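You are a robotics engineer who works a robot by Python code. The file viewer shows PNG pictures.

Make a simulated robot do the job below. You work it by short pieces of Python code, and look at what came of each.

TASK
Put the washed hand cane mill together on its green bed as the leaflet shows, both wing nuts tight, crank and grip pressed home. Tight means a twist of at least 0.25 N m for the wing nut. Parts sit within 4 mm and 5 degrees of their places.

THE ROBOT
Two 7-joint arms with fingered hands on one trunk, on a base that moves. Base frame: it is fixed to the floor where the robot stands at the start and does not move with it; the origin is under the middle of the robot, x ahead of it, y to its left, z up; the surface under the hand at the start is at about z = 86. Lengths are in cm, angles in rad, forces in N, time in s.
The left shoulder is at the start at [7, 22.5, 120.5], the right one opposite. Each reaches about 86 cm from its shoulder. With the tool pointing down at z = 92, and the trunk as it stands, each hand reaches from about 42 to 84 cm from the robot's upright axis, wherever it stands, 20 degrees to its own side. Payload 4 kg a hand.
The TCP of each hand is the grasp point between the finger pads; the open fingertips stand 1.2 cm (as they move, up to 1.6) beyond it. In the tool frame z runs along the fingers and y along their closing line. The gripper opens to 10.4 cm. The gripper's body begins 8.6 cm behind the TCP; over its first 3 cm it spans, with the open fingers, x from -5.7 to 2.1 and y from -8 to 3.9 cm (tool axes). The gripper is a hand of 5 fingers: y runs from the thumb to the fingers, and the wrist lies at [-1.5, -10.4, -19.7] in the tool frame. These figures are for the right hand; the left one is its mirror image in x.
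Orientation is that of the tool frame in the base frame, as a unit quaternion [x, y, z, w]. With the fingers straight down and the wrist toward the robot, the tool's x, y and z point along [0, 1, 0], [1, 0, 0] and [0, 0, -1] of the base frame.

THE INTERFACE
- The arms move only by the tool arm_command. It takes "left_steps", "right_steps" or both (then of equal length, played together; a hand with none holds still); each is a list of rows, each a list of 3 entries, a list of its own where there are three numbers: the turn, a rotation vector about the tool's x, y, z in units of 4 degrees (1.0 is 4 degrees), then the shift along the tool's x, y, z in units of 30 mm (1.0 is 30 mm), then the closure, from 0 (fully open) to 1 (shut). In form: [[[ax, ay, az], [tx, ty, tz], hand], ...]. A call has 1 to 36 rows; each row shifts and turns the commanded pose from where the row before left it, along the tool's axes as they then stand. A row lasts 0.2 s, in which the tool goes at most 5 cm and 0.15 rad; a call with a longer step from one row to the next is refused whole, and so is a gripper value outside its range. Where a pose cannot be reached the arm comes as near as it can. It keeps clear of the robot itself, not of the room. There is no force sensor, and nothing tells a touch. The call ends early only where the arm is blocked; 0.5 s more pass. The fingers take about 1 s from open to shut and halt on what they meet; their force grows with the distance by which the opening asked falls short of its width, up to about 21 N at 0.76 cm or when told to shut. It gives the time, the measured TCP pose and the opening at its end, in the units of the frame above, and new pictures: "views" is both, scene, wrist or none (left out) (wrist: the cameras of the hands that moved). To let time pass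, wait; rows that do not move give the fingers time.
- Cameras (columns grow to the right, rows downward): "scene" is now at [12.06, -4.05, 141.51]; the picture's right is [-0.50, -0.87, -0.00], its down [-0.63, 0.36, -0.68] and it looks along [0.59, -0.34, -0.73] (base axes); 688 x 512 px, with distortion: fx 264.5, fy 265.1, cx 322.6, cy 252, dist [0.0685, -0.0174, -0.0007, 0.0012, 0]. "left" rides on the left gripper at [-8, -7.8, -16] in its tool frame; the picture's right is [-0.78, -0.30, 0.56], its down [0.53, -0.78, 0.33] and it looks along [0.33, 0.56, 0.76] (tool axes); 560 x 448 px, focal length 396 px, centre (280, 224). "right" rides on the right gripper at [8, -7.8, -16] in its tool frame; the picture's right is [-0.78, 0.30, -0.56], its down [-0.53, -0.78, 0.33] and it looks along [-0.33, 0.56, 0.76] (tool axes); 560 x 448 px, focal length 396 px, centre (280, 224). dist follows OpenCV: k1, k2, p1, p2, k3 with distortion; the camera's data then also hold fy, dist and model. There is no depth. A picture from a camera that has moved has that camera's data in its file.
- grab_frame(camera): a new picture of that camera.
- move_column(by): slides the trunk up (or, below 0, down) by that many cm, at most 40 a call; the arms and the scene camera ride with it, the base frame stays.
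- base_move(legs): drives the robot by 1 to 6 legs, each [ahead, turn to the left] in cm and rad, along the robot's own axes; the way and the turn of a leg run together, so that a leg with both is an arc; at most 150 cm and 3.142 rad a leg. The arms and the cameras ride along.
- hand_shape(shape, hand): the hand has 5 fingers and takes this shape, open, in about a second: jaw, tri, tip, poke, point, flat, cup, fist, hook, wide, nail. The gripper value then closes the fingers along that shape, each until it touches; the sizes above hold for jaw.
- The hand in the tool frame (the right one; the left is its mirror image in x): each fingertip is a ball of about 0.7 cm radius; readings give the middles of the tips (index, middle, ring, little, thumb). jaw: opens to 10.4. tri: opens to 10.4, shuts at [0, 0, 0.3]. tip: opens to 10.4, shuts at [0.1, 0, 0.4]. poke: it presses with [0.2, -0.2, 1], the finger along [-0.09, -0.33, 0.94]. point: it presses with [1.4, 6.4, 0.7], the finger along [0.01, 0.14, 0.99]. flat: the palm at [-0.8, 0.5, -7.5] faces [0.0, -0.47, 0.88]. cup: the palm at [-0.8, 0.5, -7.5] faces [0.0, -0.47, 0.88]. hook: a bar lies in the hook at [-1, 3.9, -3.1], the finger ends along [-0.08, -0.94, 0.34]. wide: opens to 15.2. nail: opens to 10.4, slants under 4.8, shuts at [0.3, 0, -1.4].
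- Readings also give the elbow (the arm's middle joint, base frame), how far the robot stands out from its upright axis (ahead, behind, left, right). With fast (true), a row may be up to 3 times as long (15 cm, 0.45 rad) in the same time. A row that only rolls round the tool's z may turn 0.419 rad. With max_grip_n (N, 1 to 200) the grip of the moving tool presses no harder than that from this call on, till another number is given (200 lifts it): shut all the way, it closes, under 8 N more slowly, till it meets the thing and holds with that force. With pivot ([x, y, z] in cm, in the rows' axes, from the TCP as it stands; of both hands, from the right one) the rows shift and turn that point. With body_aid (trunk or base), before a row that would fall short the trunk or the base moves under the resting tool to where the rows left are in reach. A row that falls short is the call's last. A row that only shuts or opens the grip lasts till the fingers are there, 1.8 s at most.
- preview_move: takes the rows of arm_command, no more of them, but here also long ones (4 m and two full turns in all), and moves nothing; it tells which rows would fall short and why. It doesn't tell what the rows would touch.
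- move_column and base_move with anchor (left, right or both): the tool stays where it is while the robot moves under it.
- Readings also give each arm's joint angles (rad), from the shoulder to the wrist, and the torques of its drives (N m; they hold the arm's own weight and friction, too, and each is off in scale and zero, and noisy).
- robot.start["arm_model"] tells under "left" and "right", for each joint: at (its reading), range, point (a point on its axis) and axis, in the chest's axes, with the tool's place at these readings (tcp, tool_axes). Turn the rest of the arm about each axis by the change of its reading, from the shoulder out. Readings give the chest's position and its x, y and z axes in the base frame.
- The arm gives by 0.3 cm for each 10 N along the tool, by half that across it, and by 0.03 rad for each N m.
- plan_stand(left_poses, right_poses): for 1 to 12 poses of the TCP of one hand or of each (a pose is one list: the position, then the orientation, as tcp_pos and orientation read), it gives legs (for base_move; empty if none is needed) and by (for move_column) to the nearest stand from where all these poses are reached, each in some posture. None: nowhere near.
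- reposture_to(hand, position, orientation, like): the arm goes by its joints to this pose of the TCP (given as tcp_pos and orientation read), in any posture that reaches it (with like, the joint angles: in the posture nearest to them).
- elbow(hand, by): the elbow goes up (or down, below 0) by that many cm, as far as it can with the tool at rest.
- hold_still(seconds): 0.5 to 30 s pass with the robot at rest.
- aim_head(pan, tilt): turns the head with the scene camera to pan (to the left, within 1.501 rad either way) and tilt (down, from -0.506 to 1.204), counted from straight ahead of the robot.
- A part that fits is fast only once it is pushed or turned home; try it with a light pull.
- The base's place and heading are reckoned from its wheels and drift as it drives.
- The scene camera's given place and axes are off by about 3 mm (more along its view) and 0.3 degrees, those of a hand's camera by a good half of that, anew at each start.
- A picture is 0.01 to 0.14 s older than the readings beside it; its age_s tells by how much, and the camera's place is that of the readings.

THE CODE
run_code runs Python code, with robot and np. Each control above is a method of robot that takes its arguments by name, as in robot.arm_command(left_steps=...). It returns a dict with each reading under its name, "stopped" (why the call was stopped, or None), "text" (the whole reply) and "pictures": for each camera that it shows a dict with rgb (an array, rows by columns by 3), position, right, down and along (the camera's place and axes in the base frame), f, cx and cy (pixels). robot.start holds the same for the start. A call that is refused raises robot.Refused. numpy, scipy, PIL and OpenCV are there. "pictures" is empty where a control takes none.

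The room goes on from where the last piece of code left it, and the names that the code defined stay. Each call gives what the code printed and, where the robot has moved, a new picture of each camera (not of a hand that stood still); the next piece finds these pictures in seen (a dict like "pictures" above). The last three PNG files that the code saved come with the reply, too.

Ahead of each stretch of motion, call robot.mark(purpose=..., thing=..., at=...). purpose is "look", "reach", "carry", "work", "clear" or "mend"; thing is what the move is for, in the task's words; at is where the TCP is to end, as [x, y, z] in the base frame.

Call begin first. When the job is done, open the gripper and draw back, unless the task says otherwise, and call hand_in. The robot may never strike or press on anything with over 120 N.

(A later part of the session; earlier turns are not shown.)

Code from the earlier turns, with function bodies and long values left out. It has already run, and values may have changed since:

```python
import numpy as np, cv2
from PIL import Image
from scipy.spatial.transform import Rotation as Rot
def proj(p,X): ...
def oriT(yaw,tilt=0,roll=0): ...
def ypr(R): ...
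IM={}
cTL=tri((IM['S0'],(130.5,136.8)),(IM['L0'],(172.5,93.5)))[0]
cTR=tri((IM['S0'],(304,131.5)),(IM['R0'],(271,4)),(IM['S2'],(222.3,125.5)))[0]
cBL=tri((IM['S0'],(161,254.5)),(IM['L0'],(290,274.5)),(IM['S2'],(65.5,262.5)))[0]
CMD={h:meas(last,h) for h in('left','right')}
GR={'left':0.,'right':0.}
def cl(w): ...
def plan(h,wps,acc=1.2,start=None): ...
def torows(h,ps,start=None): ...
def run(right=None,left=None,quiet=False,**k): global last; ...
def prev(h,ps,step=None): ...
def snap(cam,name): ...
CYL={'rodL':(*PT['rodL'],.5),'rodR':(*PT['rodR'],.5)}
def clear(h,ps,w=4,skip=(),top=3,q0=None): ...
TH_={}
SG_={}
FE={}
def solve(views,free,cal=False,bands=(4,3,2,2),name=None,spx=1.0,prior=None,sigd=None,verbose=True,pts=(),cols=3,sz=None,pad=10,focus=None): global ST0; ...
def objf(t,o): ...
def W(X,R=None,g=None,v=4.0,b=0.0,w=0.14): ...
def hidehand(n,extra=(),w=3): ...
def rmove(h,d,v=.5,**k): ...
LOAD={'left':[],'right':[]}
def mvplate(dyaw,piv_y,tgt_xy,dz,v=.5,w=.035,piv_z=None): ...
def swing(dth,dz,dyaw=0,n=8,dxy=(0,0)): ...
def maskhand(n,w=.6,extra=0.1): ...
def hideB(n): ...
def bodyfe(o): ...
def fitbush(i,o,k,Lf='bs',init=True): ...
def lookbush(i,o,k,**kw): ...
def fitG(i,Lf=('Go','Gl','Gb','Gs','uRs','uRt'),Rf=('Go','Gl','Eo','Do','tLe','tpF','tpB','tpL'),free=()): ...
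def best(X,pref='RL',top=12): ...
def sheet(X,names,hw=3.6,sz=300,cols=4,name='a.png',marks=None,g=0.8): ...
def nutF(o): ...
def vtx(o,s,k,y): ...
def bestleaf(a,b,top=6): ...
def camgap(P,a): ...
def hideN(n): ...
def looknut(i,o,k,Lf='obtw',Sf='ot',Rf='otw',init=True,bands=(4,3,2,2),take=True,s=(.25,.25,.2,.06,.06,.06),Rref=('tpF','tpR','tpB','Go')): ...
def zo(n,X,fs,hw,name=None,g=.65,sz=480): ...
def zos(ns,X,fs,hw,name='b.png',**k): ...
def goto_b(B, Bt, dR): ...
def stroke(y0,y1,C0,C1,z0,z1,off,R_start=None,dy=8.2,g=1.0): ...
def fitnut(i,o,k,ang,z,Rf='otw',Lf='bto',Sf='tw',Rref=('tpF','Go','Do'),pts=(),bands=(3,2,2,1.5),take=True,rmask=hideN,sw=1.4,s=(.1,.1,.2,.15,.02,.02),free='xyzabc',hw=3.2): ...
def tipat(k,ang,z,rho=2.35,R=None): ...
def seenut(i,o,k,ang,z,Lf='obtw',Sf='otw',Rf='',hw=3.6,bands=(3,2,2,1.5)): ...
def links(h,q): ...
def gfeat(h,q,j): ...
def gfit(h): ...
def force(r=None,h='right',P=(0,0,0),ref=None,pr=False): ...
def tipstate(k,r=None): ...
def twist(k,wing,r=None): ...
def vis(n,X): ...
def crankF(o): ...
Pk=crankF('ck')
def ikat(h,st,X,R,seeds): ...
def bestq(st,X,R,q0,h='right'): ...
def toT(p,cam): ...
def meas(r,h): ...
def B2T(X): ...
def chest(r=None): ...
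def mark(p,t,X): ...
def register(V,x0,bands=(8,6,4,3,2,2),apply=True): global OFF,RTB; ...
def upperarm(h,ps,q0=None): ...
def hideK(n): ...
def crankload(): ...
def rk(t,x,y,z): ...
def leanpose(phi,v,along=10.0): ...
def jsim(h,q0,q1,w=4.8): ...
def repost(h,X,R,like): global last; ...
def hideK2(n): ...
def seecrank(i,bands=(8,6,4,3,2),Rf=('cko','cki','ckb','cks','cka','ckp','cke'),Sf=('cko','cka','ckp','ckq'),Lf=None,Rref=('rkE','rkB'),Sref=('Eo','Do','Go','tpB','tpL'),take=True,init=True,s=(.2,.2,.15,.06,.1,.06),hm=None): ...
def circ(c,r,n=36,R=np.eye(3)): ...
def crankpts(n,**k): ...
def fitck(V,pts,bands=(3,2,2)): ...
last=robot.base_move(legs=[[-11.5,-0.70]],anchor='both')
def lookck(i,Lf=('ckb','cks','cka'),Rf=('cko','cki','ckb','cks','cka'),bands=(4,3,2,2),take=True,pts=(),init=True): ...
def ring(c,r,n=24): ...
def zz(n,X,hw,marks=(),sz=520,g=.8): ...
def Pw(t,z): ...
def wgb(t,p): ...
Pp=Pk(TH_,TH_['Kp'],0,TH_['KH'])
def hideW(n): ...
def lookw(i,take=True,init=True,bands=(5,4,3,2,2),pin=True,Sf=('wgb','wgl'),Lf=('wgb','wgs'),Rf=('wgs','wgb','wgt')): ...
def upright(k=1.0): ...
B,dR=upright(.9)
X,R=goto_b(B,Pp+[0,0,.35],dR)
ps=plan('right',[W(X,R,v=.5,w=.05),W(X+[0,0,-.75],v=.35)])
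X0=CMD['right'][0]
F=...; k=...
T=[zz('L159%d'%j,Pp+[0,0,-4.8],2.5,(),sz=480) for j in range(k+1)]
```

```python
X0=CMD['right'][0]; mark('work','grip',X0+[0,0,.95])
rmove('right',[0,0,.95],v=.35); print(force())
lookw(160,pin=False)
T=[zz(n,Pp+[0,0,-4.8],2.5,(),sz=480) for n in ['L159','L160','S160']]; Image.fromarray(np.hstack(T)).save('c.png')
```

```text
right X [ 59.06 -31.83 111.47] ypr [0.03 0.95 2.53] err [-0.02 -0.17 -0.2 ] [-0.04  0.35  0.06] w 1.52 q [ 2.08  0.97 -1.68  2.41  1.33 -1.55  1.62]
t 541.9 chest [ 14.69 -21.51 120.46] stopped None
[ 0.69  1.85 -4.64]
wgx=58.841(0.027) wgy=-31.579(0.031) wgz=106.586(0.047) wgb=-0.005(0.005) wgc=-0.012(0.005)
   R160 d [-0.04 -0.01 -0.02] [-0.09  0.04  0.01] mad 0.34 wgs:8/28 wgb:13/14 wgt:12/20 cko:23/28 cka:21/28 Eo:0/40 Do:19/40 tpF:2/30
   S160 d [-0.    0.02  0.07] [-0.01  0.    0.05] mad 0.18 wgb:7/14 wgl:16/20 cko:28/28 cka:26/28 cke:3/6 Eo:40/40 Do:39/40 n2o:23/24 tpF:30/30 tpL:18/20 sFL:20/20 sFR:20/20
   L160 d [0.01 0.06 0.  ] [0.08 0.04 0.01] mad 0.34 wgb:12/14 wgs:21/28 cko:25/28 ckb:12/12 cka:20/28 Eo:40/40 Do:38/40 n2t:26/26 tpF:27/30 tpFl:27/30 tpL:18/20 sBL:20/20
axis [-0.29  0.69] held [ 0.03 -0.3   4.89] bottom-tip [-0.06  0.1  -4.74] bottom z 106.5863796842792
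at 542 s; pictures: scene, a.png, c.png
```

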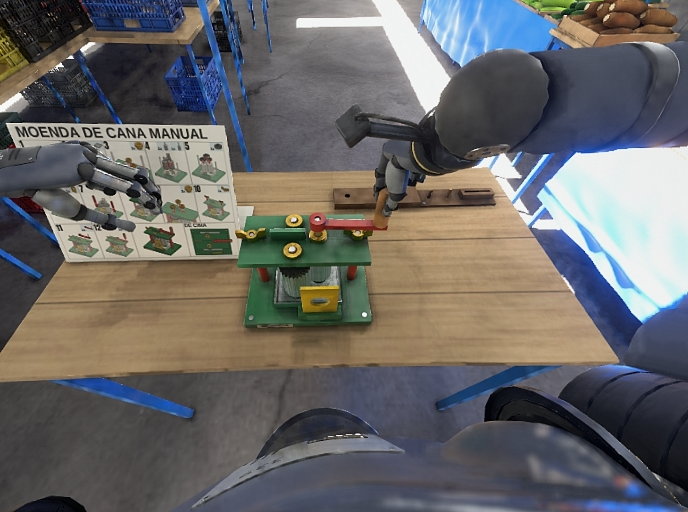

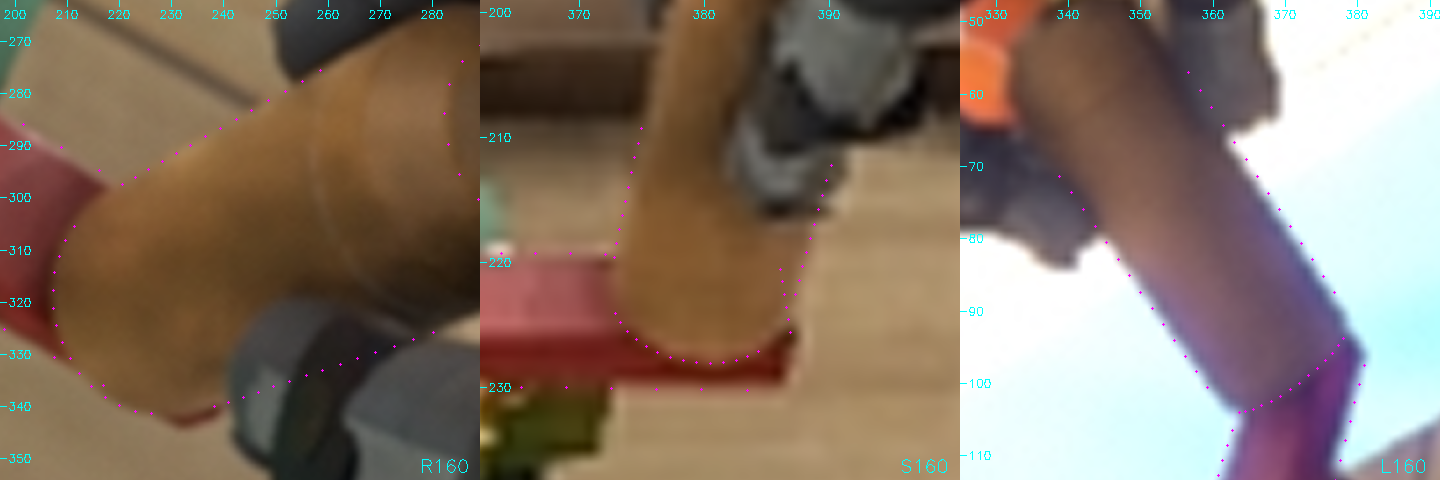

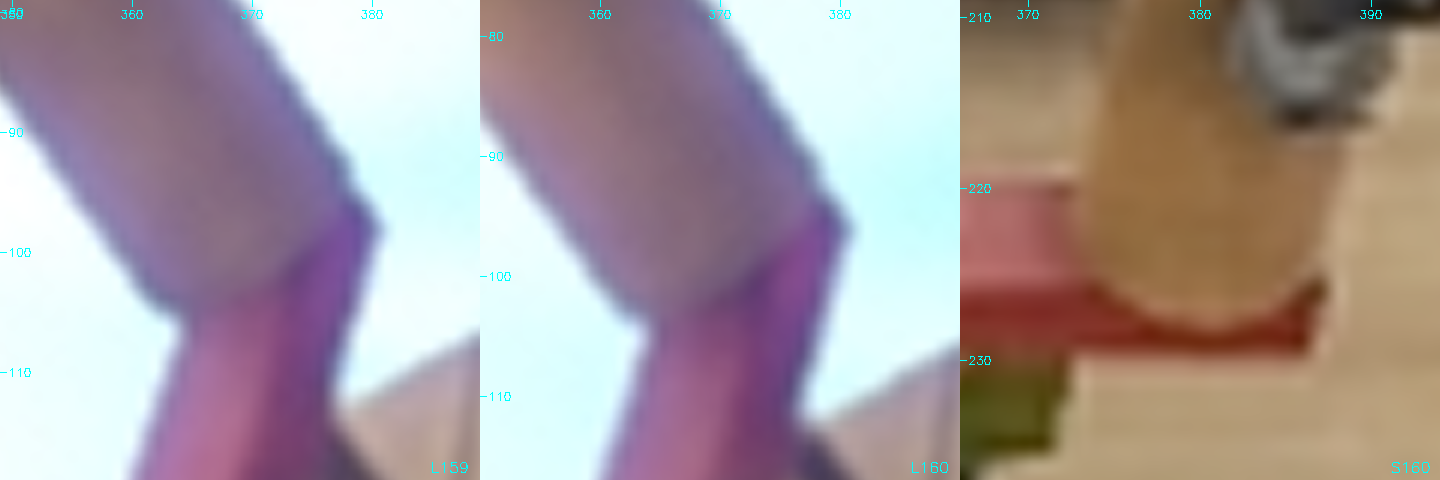

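```python
X0=CMD['right'][0]; mark('work','crank',X0+[.62,0,-.35])
rmove('right',[.28,0,-.35],v=.3); F=force(); print(F)
if abs(F[0])<3.5:
    rmove('right',[.34,0,0],v=.25); F=force(); print(F)
snap('scene','S161'); snap('right','R161'); snap('left','L161'); hideW('R161'); hidehand('L161'); maskhand('S161',1.7,-.1)
def fitall(i,bands=(5,4,3,2,2),R=True):
    L_,S_,R_='L%d'%i,'S%d'%i,'R%d'%i
    for k,s in zip('xyzabc',(.1,.1,.1,.08,.02,.02)): SG_['ck'+k]=s
    for k,s in zip('xyzbc',(.5,.3,.2,.03,.03)): SG_['wg'+k]=s
    V={S_:['wgb','wgl','cko','cka','Eo','Do','n2o','tpF','tpL','sFL','sFR'],L_:['wgb','wgs','cko','ckb','cka','Eo','Do','n2t','tpF','tpFl','tpL','sBL']}
    if R: V[R_]=['wgs','wgb','wgt','cko','cka','Do','tpF','tpR','tpB']
    solve(V,['ck'+a for a in 'xyzabc']+['wg'+a for a in 'xyzbc'],bands=bands,name='a.png',focus=['wgs','wgb','wgl','cka','cko'],pad=10)
    print('crank yaw,droop,roll',np.degrees([TH_['ck'+a] for a in 'abc']),'grip bottom',objf(TH_,'wg')[0],'arm top there',Pk(TH_,TH_['Kp'],0,-1.0),'dir',np.degrees(np.arctan2(TH_['wgy']-TH_['cky'],TH_['wgx']-TH_['ckx'])))
du=meas(last,'right')[0][0]-59.06
TH_['wgx']+=du*.7; TH_['cka']+=du*.7/11.2; TH_['wgz']=106.5
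fitall(161)
```

```text
right X [ 59.27 -31.83 111.33] ypr [0.03 1.26 2.59] err [-0.1  -0.17  0.01] [0.03 0.03 0.06] w 1.52 q [ 2.08  0.97 -1.69  2.41  1.32 -1.55  1.62]
t 542.8 chest [ 14.58 -21.72 120.35] stopped None
[-0.71 -1.97  2.7 ]
right X [ 59.71 -31.69 111.38] ypr [0.03 1.26 2.59] err [ 0.01 -0.03  0.06] [0.03 0.03 0.06] w 1.53 q [ 2.07  0.97 -1.69  2.4   1.32 -1.54  1.61]
t 543.5 chest [ 14.59 -21.7  120.35] stopped None
[-0.4  -0.48  1.67]
ckx=59.506(0.022) cky=-20.687(0.023) ckz=107.345(0.027) cka=-1.567(0.005) ckb=0.003(0.008) ckc=0.016(0.012) wgx=59.525(0.030) wgy=-31.816(0.028) wgz=106.468(0.049) wgb=0.002(0.005) wgc=-0.001(0.005)
   S161 d [ 0.02  0.01 -0.01] [-0.03 -0.01  0.06] mad 0.17 wgb:7/14 wgl:18/20 cko:26/28 cka:27/28 Eo:40/40 Do:40/40 n2o:24/24 tpF:30/30 tpL:18/20 sFL:20/20 sFR:20/20
   L161 d [-0.09 -0.04  0.01] [-0.03  0.15  0.05] mad 0.31 wgb:10/14 wgs:21/28 cko:25/28 ckb:12/12 cka:22/28 Eo:40/40 Do:36/40 n2t:26/26 tpF:29/30 tpFl:28/30 tpL:19/20 sBL:20/20
   R161 d [ 0.06 -0.02 -0.06] [-0.11 -0.09  0.07] mad 0.41 wgs:12/28 wgb:12/14 wgt:14/20 cko:17/28 cka:24/28 Do:3/40 tpF:5/30 tpR:12/20 tpB:19/30
crank yaw,droop,roll [-89.78   0.17   0.92] grip bottom [ 59.52 -31.82 106.47] arm top there [ 59.57 -31.87 106.31] dir -89.9024156592537
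at 544 s; pictures: scene, right, a.png
```

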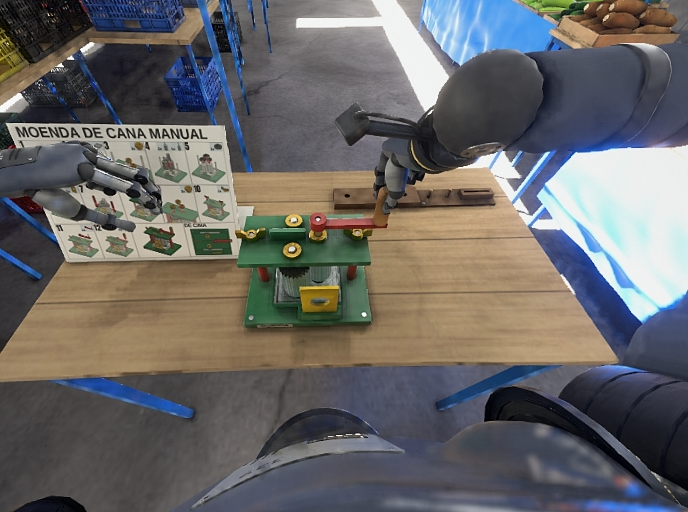

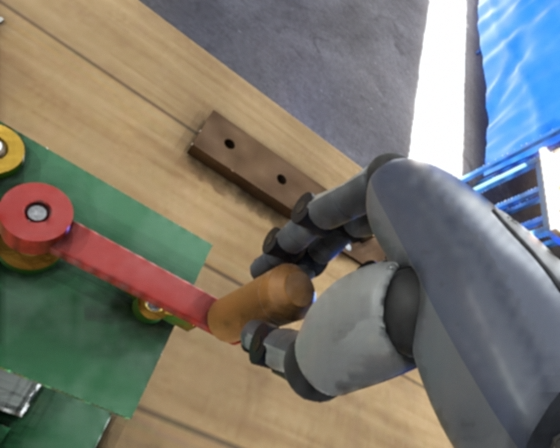

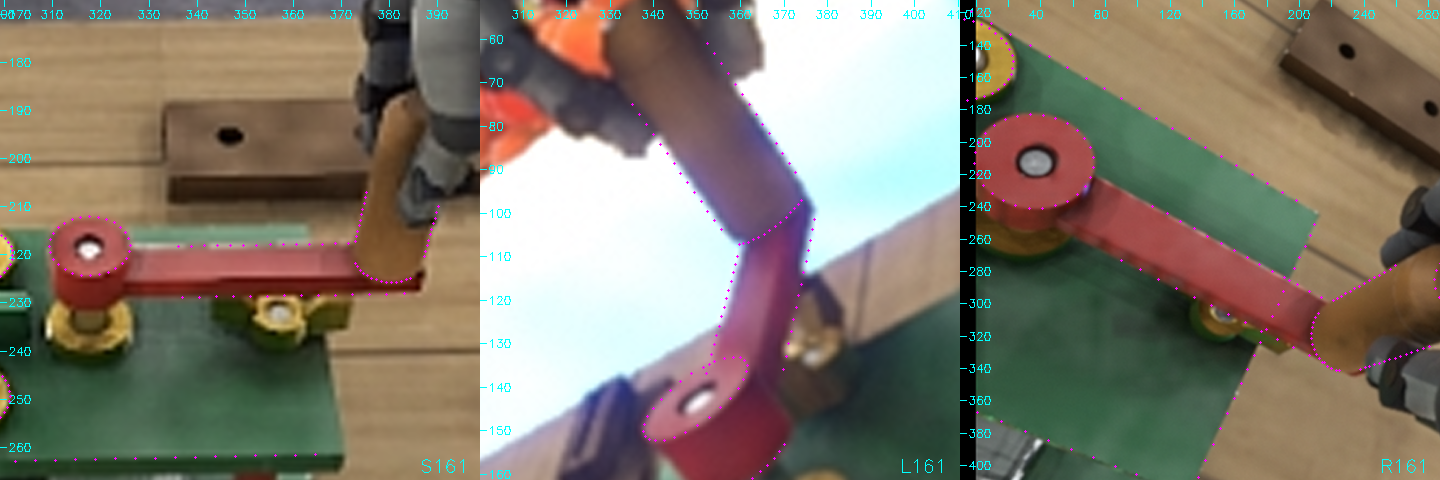

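```python
LOAD['right']=[]
CYL['grip']=(59.52,-31.8,113.75,1.3); CYL.pop('pin')
X0,Rv=CMD['right']; g=cl(5.0)
p0=[(X0,Rv,g)]
GRs=GR['right']; GR['right']=g
Xe=np.array([59,-52,117.])
ps=plan('right',[W(X0+[0,0,7.5],v=2.5,b=2.5),W(Xe,oriT(0,20),g=0.0,v=4)]); GR['right']=GRs
print(clear('right',ps[3:],7,top=3)); prev('right',ps)
XL,RL=CMD['left']; pl=plan('left',[W(XL+[-3,5,1],g=0.0,v=1.2)]); prev('left',pl); print(clear('left',pl,10,top=3)); print(len(ps),len(pl))
for p in ps: print(p[0],round(p[2],2))
```

```text
([('grip', (4.6, 0, [0, -4, 0])), ('arm12', (11.2, 0, [0, -4, 0])), ('arm11', (11.3, 0, [0, -4, 0]))], 'IK FAILS at 4', [2.4, 1.8, -1.72, 2.5, 1.25, -1.46, 0.84], 'elbow', [27.0, -75.0, 116.0])
right 10 rows: ['right hand would fall short: row 9 (row 9: joint 4 at its end (1 is at the shoulder); short by 2.2 cm and 0.035 rad; the last pose is in reach with the trunk moved by -5.0 cm; with body_aid the robot looks for a place from which the rows are in reach)']
left 6 rows: ['every row is in reach']
([('nutL', (12.4, 0, [-1, 6, 0])), ('top0_10', (14.3, 0, [-1, 6, 0])), ('top1_10', (14.4, 0, [-1, 6, 0]))], 'IK ok', [1.01, 1.43, -0.76, 1.92, 2.52, -1.15, -1.02], 'elbow', [18.0, 35.0, 118.0])
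10 6
[ 59.71 -31.66 112.46] 0.52
[ 59.71 -31.66 114.7 ] 0.52
[ 59.71 -31.75 117.17] 0.52
[ 59.64 -33.72 118.61] 0.47
[ 59.51 -37.38 118.31] 0.37
[ 59.37 -41.32 117.95] 0.27
[ 59.23 -45.27 117.6 ] 0.17
[ 59.12 -48.68 117.3 ] 0.08
[ 59.04 -50.93 117.1 ] 0.03
[ 59. -52. 117.] 0.0
at 544 s; pictures: scene
```

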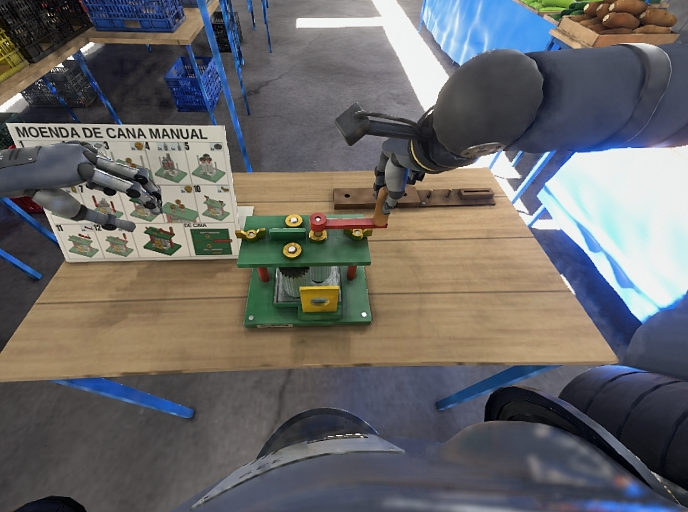

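```python
GRs=GR['right']; GR['right']=g
Xe=np.array([64,-55,118.])
ps=plan('right',[W(X0+[0,0,7.5],v=2.5,b=2.5),W(Xe,oriT(0,0),g=0.0,v=4)]); GR['right']=GRs
c=clear('right',ps[3:],7,top=3); print(c)
t=robot.preview_move(right_steps=torows('right',ps))['text']; print(t[:200])
if 'every row is in reach' in t and c[1]=='IK ok':
    mark('clear','grip',Xe)
    run(right=p0,quiet=True); print(last['right_fingertips'])
    run(right=ps,left=pl)
    snap('scene','S162'); snap('left','L162'); snap('right','R162'); hidehand('L162')
    fitall(162,R=False)
    X=np.array([59.4,-20,98])
    Image.fromarray(np.hstack([zz('S162',X,20,(),sz=800,g=.9),zz('L162',X+[0,2,2],19,(),sz=800,g=.9)])).save('b.png')
```

```text
([('grip', (4.6, 0, [0, -4, 0])), ('arm12', (11.3, 0, [0, -4, 0])), ('arm11', (11.4, 0, [0, -4, 0]))], 'IK ok', [2.21, 1.53, -1.61, 2.08, 1.46, -1.59, 0.69], 'elbow', [34.0, -75.0, 122.0])
every row is in reach
right fingertips at the last pose, as now bent (base frame): [[37.3, -76.8, 117.5], [36.6, -78.5, 117.6], [34.3, -79.1, 124.5], [33.6, -80.1, 125.0], [34.0, -76.3, 117.6]]
[[0.74, 3.31, 0.43], [-0.85, 3.18, 0.44], [-2.51, -0.63, -5.69], [-3.69, -0.72, -6.2], [-0.08, -3.37, 0.33]]
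right X [ 63.87 -55.12 117.79] ypr [ 0.06 -0.01  0.41] err [-0.13 -0.12 -0.21] [0.41 0.01 0.06] w 9.66 q [ 2.12  1.54 -1.52  2.08  1.46 -1.58  0.68]
left X [ 51.94  10.16 114.18] ypr [-70.05  28.27  -0.18] err [ 0.11 -0.11 -0.03] [ 0.  0. -0.] w 9.72 q [ 1.    1.43 -0.75  1.92  2.51 -1.15 -1.02]
t 548.0 chest [ 14.52 -21.53 120.55] stopped None
ckx=59.465(0.049) cky=-20.677(0.049) ckz=107.353(0.037) cka=-1.569(0.018) ckb=0.004(0.016) ckc=0.013(0.016) wgx=59.423(0.069) wgy=-31.787(0.072) wgz=106.252(0.070) wgb=0.006(0.019) wgc=-0.005(0.025)
   S162 d [0.01 0.02 0.01] [-0.02 -0.01  0.05] mad 0.17 wgb:1/14 wgl:18/20 cko:27/28 cka:22/28 Eo:40/40 Do:36/40 n2o:23/24 tpF:30/30 tpL:17/20 sFL:20/20 sFR:20/20
   L162 d [ 0.02 -0.05  0.02] [-0.07 -0.01 -0.01] mad 0.34 wgb:6/14 wgs:28/28 cko:17/28 ckb:12/12 cka:19/28 Eo:40/40 Do:38/40 n2t:26/26 tpF:27/30 tpFl:27/30 tpL:18/20 sBL:20/20
crank yaw,droop,roll [-89.92   0.24   0.72] grip bottom [ 59.42 -31.79 106.25] arm top there [ 59.49 -31.86 106.31] dir -90.21829939605885
at 551 s; pictures: scene, right, left, a.png, b.png
```

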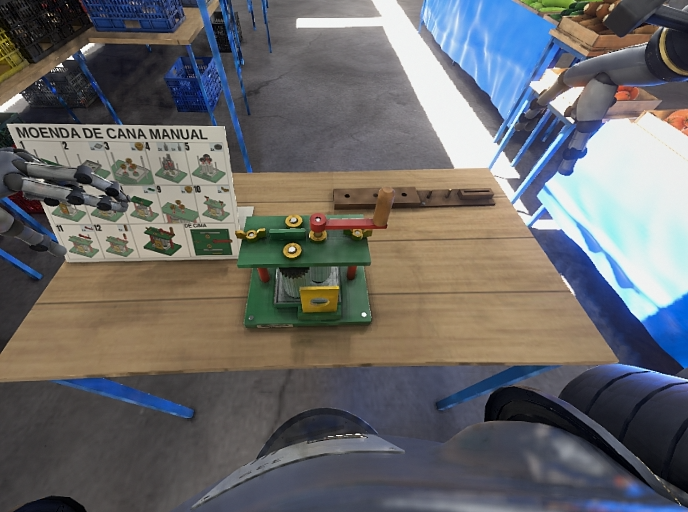

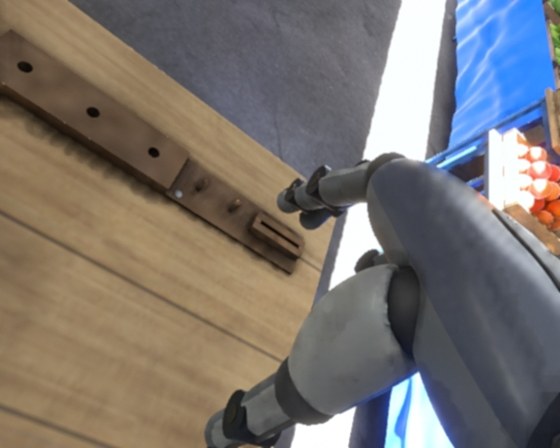

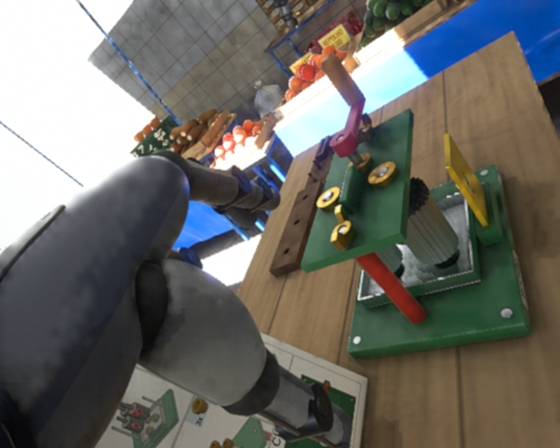

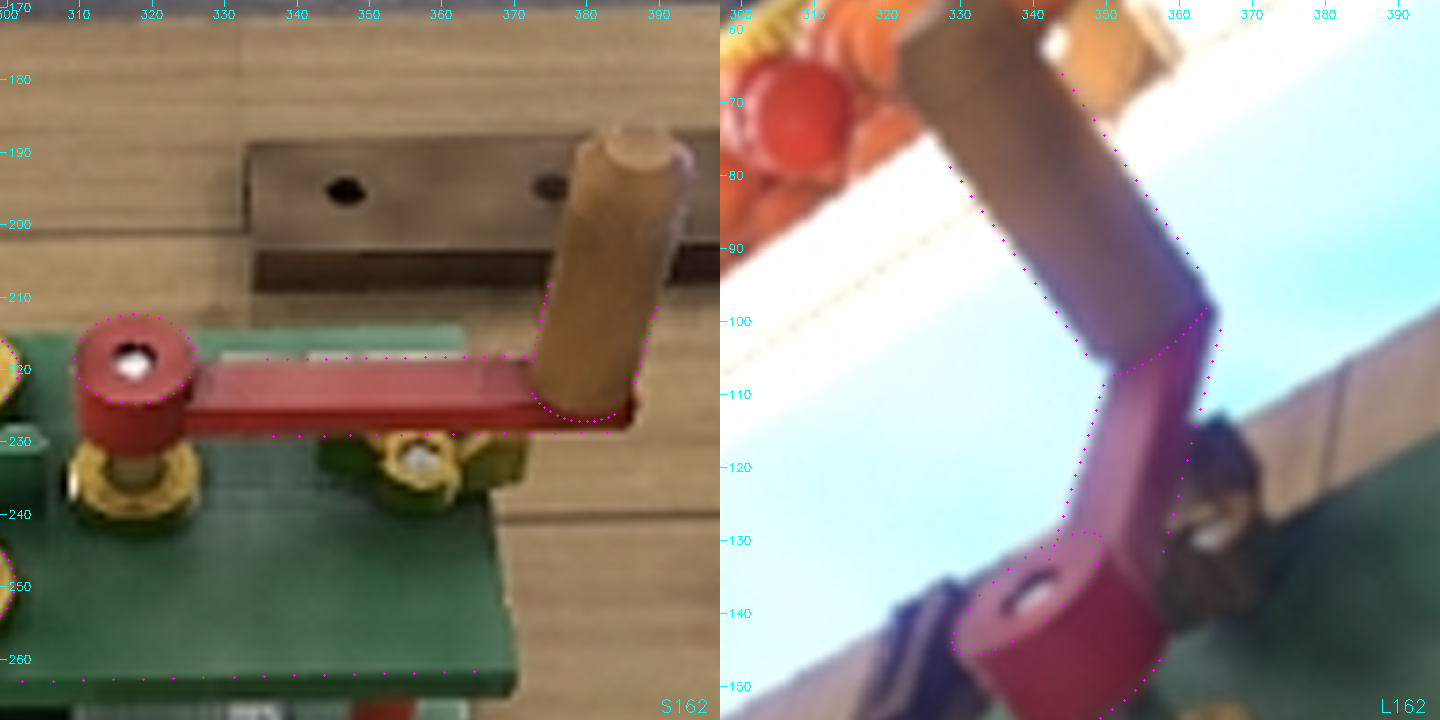

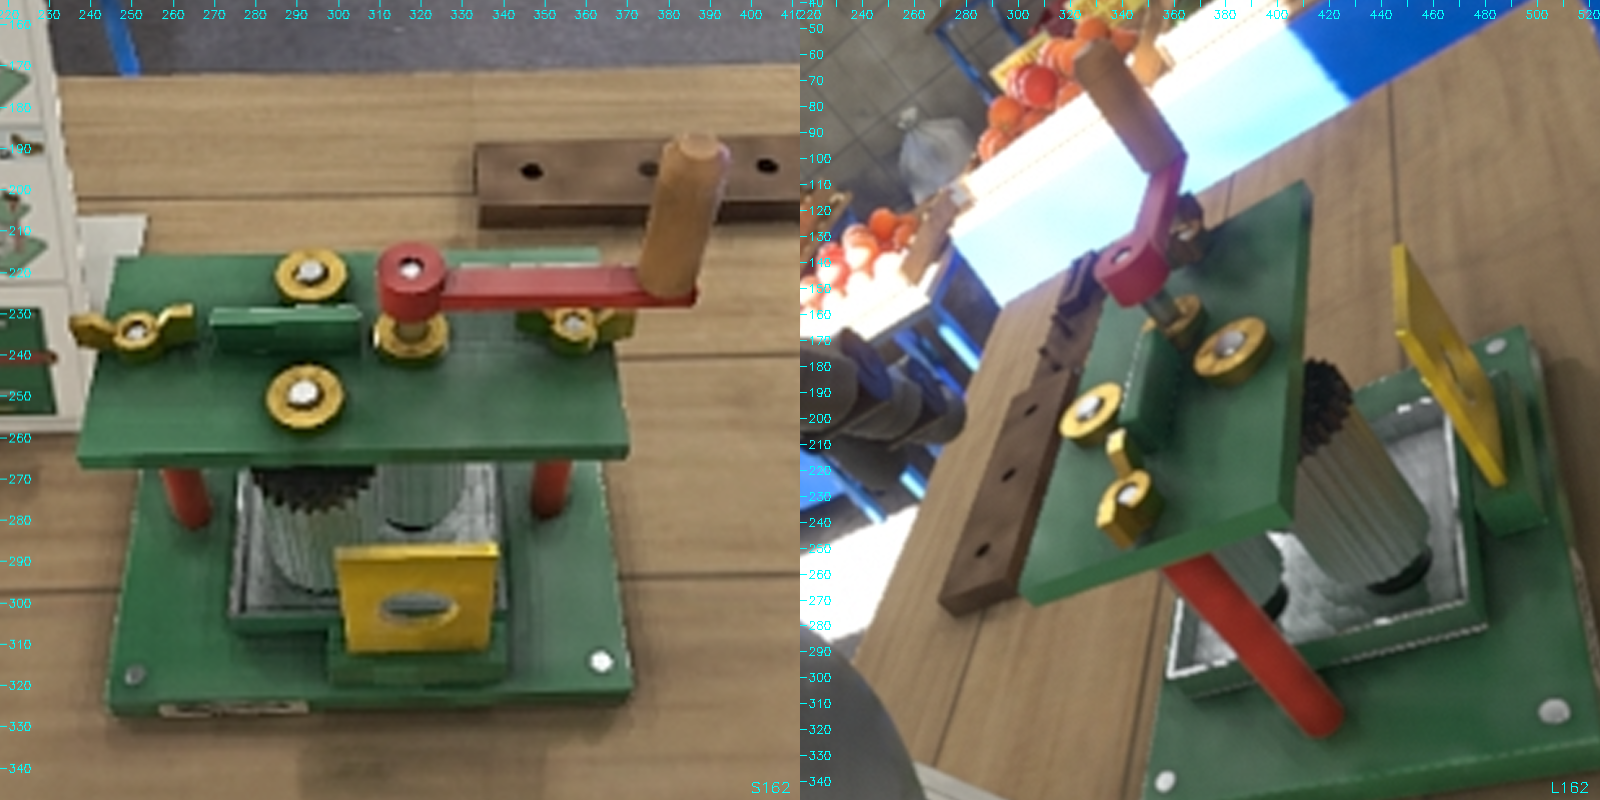

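```python
print(cTL,cTR,cBL)
ex=(cTR-cTL); ey=(cBL-cTL)
def rect(n,a0,a1,b0,b1,wd=1500):
    hh=int(wd*(b1-b0)*np.linalg.norm(ey)/((a1-a0)*np.linalg.norm(ex)))
    A,B=np.meshgrid(np.linspace(a0,a1,wd),np.linspace(b0,b1,hh)); P=cTL+A[...,None]*ex+B[...,None]*ey
    uv=proj(IM[n],P.reshape(-1,3)).reshape(hh,wd,2).astype(np.float32); return cv2.remap(IM[n]['rgb'],uv[...,0],uv[...,1],cv2.INTER_CUBIC)
c=[]
Xl=cTL+.7*ex+.85*ey
for n,p in IM.items():
    d=Xl-p['position']; z=d@p['along']
    if z<5: continue
    uv=proj(p,Xl[None])[0]; H,Wd=p['rgb'].shape[:2]
    if 30<uv[0]<Wd-30 and 30<uv[1]<H-30:
        nn=np.cross(ex,ey); nn/=np.linalg.norm(nn); c.append((round(float(p['f']/z*abs(d@nn)/np.linalg.norm(d)),1),n))
c.sort(reverse=True); print(c[:10])
Image.fromarray(np.vstack([rect(n,0,1,.66,1.0,1300) for n in ['S162']+[a[1] for a in c[:3]]])).save('a.png')
old={k:TH_[k] for k in TH_ if k[:2] in('n1','n2') and k[2:] in('x','y','z','a')}
T=[zz(n,X,3.6,[FE[f](TH_,IM[n])[0] for f in fs],sz=380) for n,X,fs in [('S162',np.array([59.3,-8.18,103.8]),['n2o','n2t']),('S162',np.array([59.46,-28.1,103.8]),['n1o','n1t']),('L162',np.array([59.3,-8.18,103.8]),['n2o','n2t']),('L162',np.array([59.44,-20.6,104.5]),['Go','ckb'])]]
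Image.fromarray(np.hstack(T)).save('b.png'); print(old)
```

```text
[ 81.22  40.46 112.3 ] [ 81.24  -1.61 112.43] [65.94 40.2  86.51]
[(16.5, 'L22'), (14.3, 'L51'), (14.2, 'L52'), (12.9, 'L50'), (12.7, 'L21'), (12.5, 'L28'), (10.1, 'L9'), (10.1, 'L3'), (7.4, 'L0'), (7.3, 'R68')]
{'n1x': 59.45951791223338, 'n1y': -28.097375677389063, 'n1z': 103.57510991947353, 'n1a': 1.4521849087028114, 'n2x': 59.301035223327716, 'n2y': -8.177940787889334, 'n2z': 103.59091667276023, 'n2a': 1.6716132674081279}
at 551 s; pictures: a.png, b.png
```

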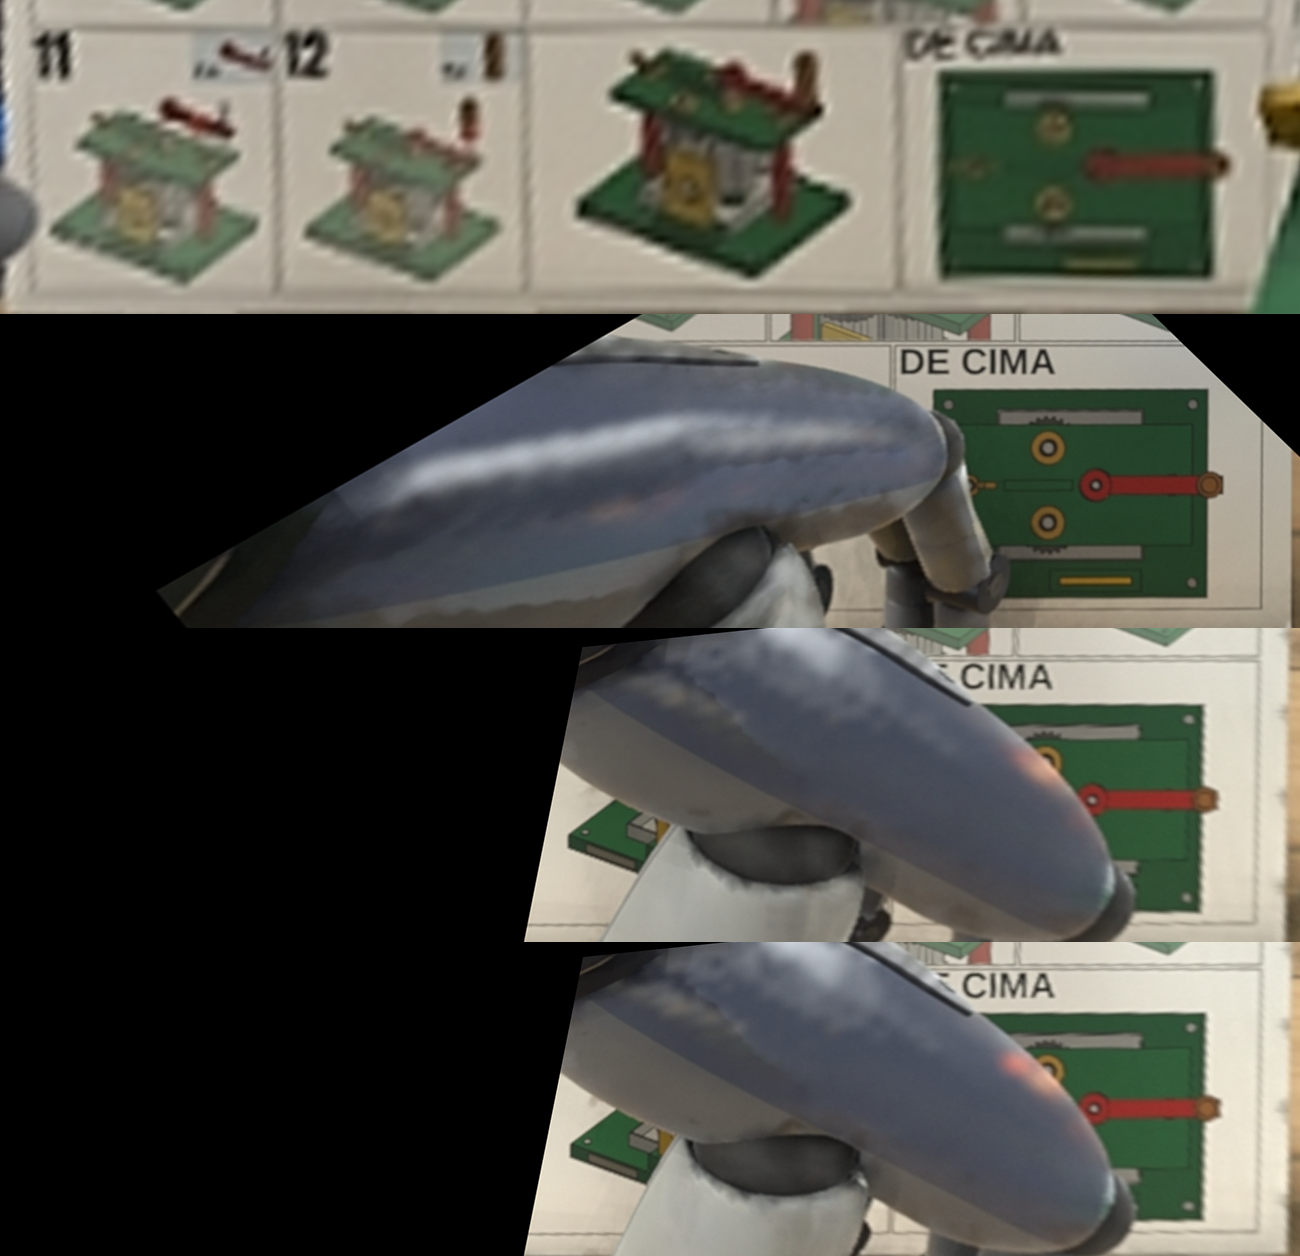

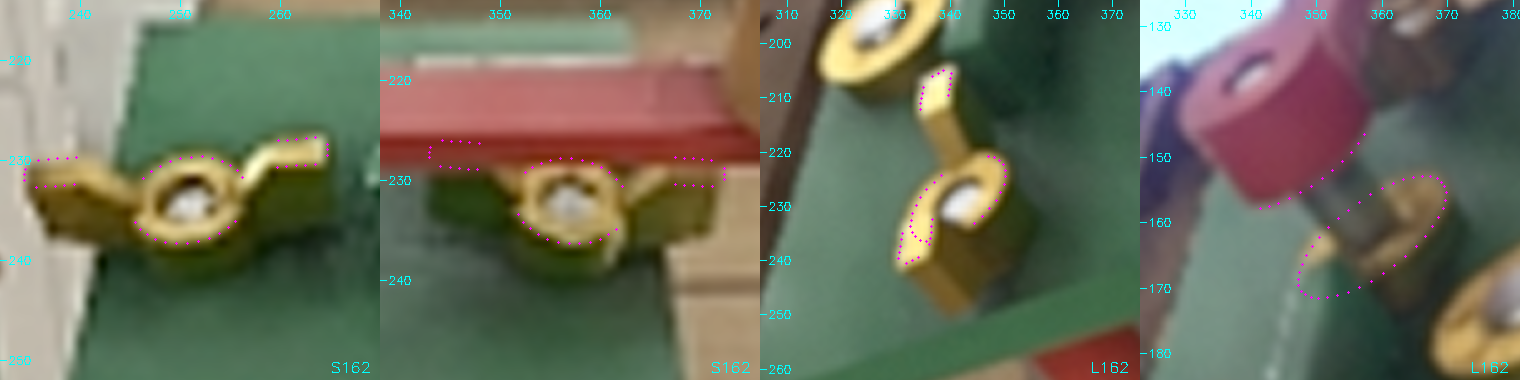

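Request:
hand_in()

```text
Handed in.
```

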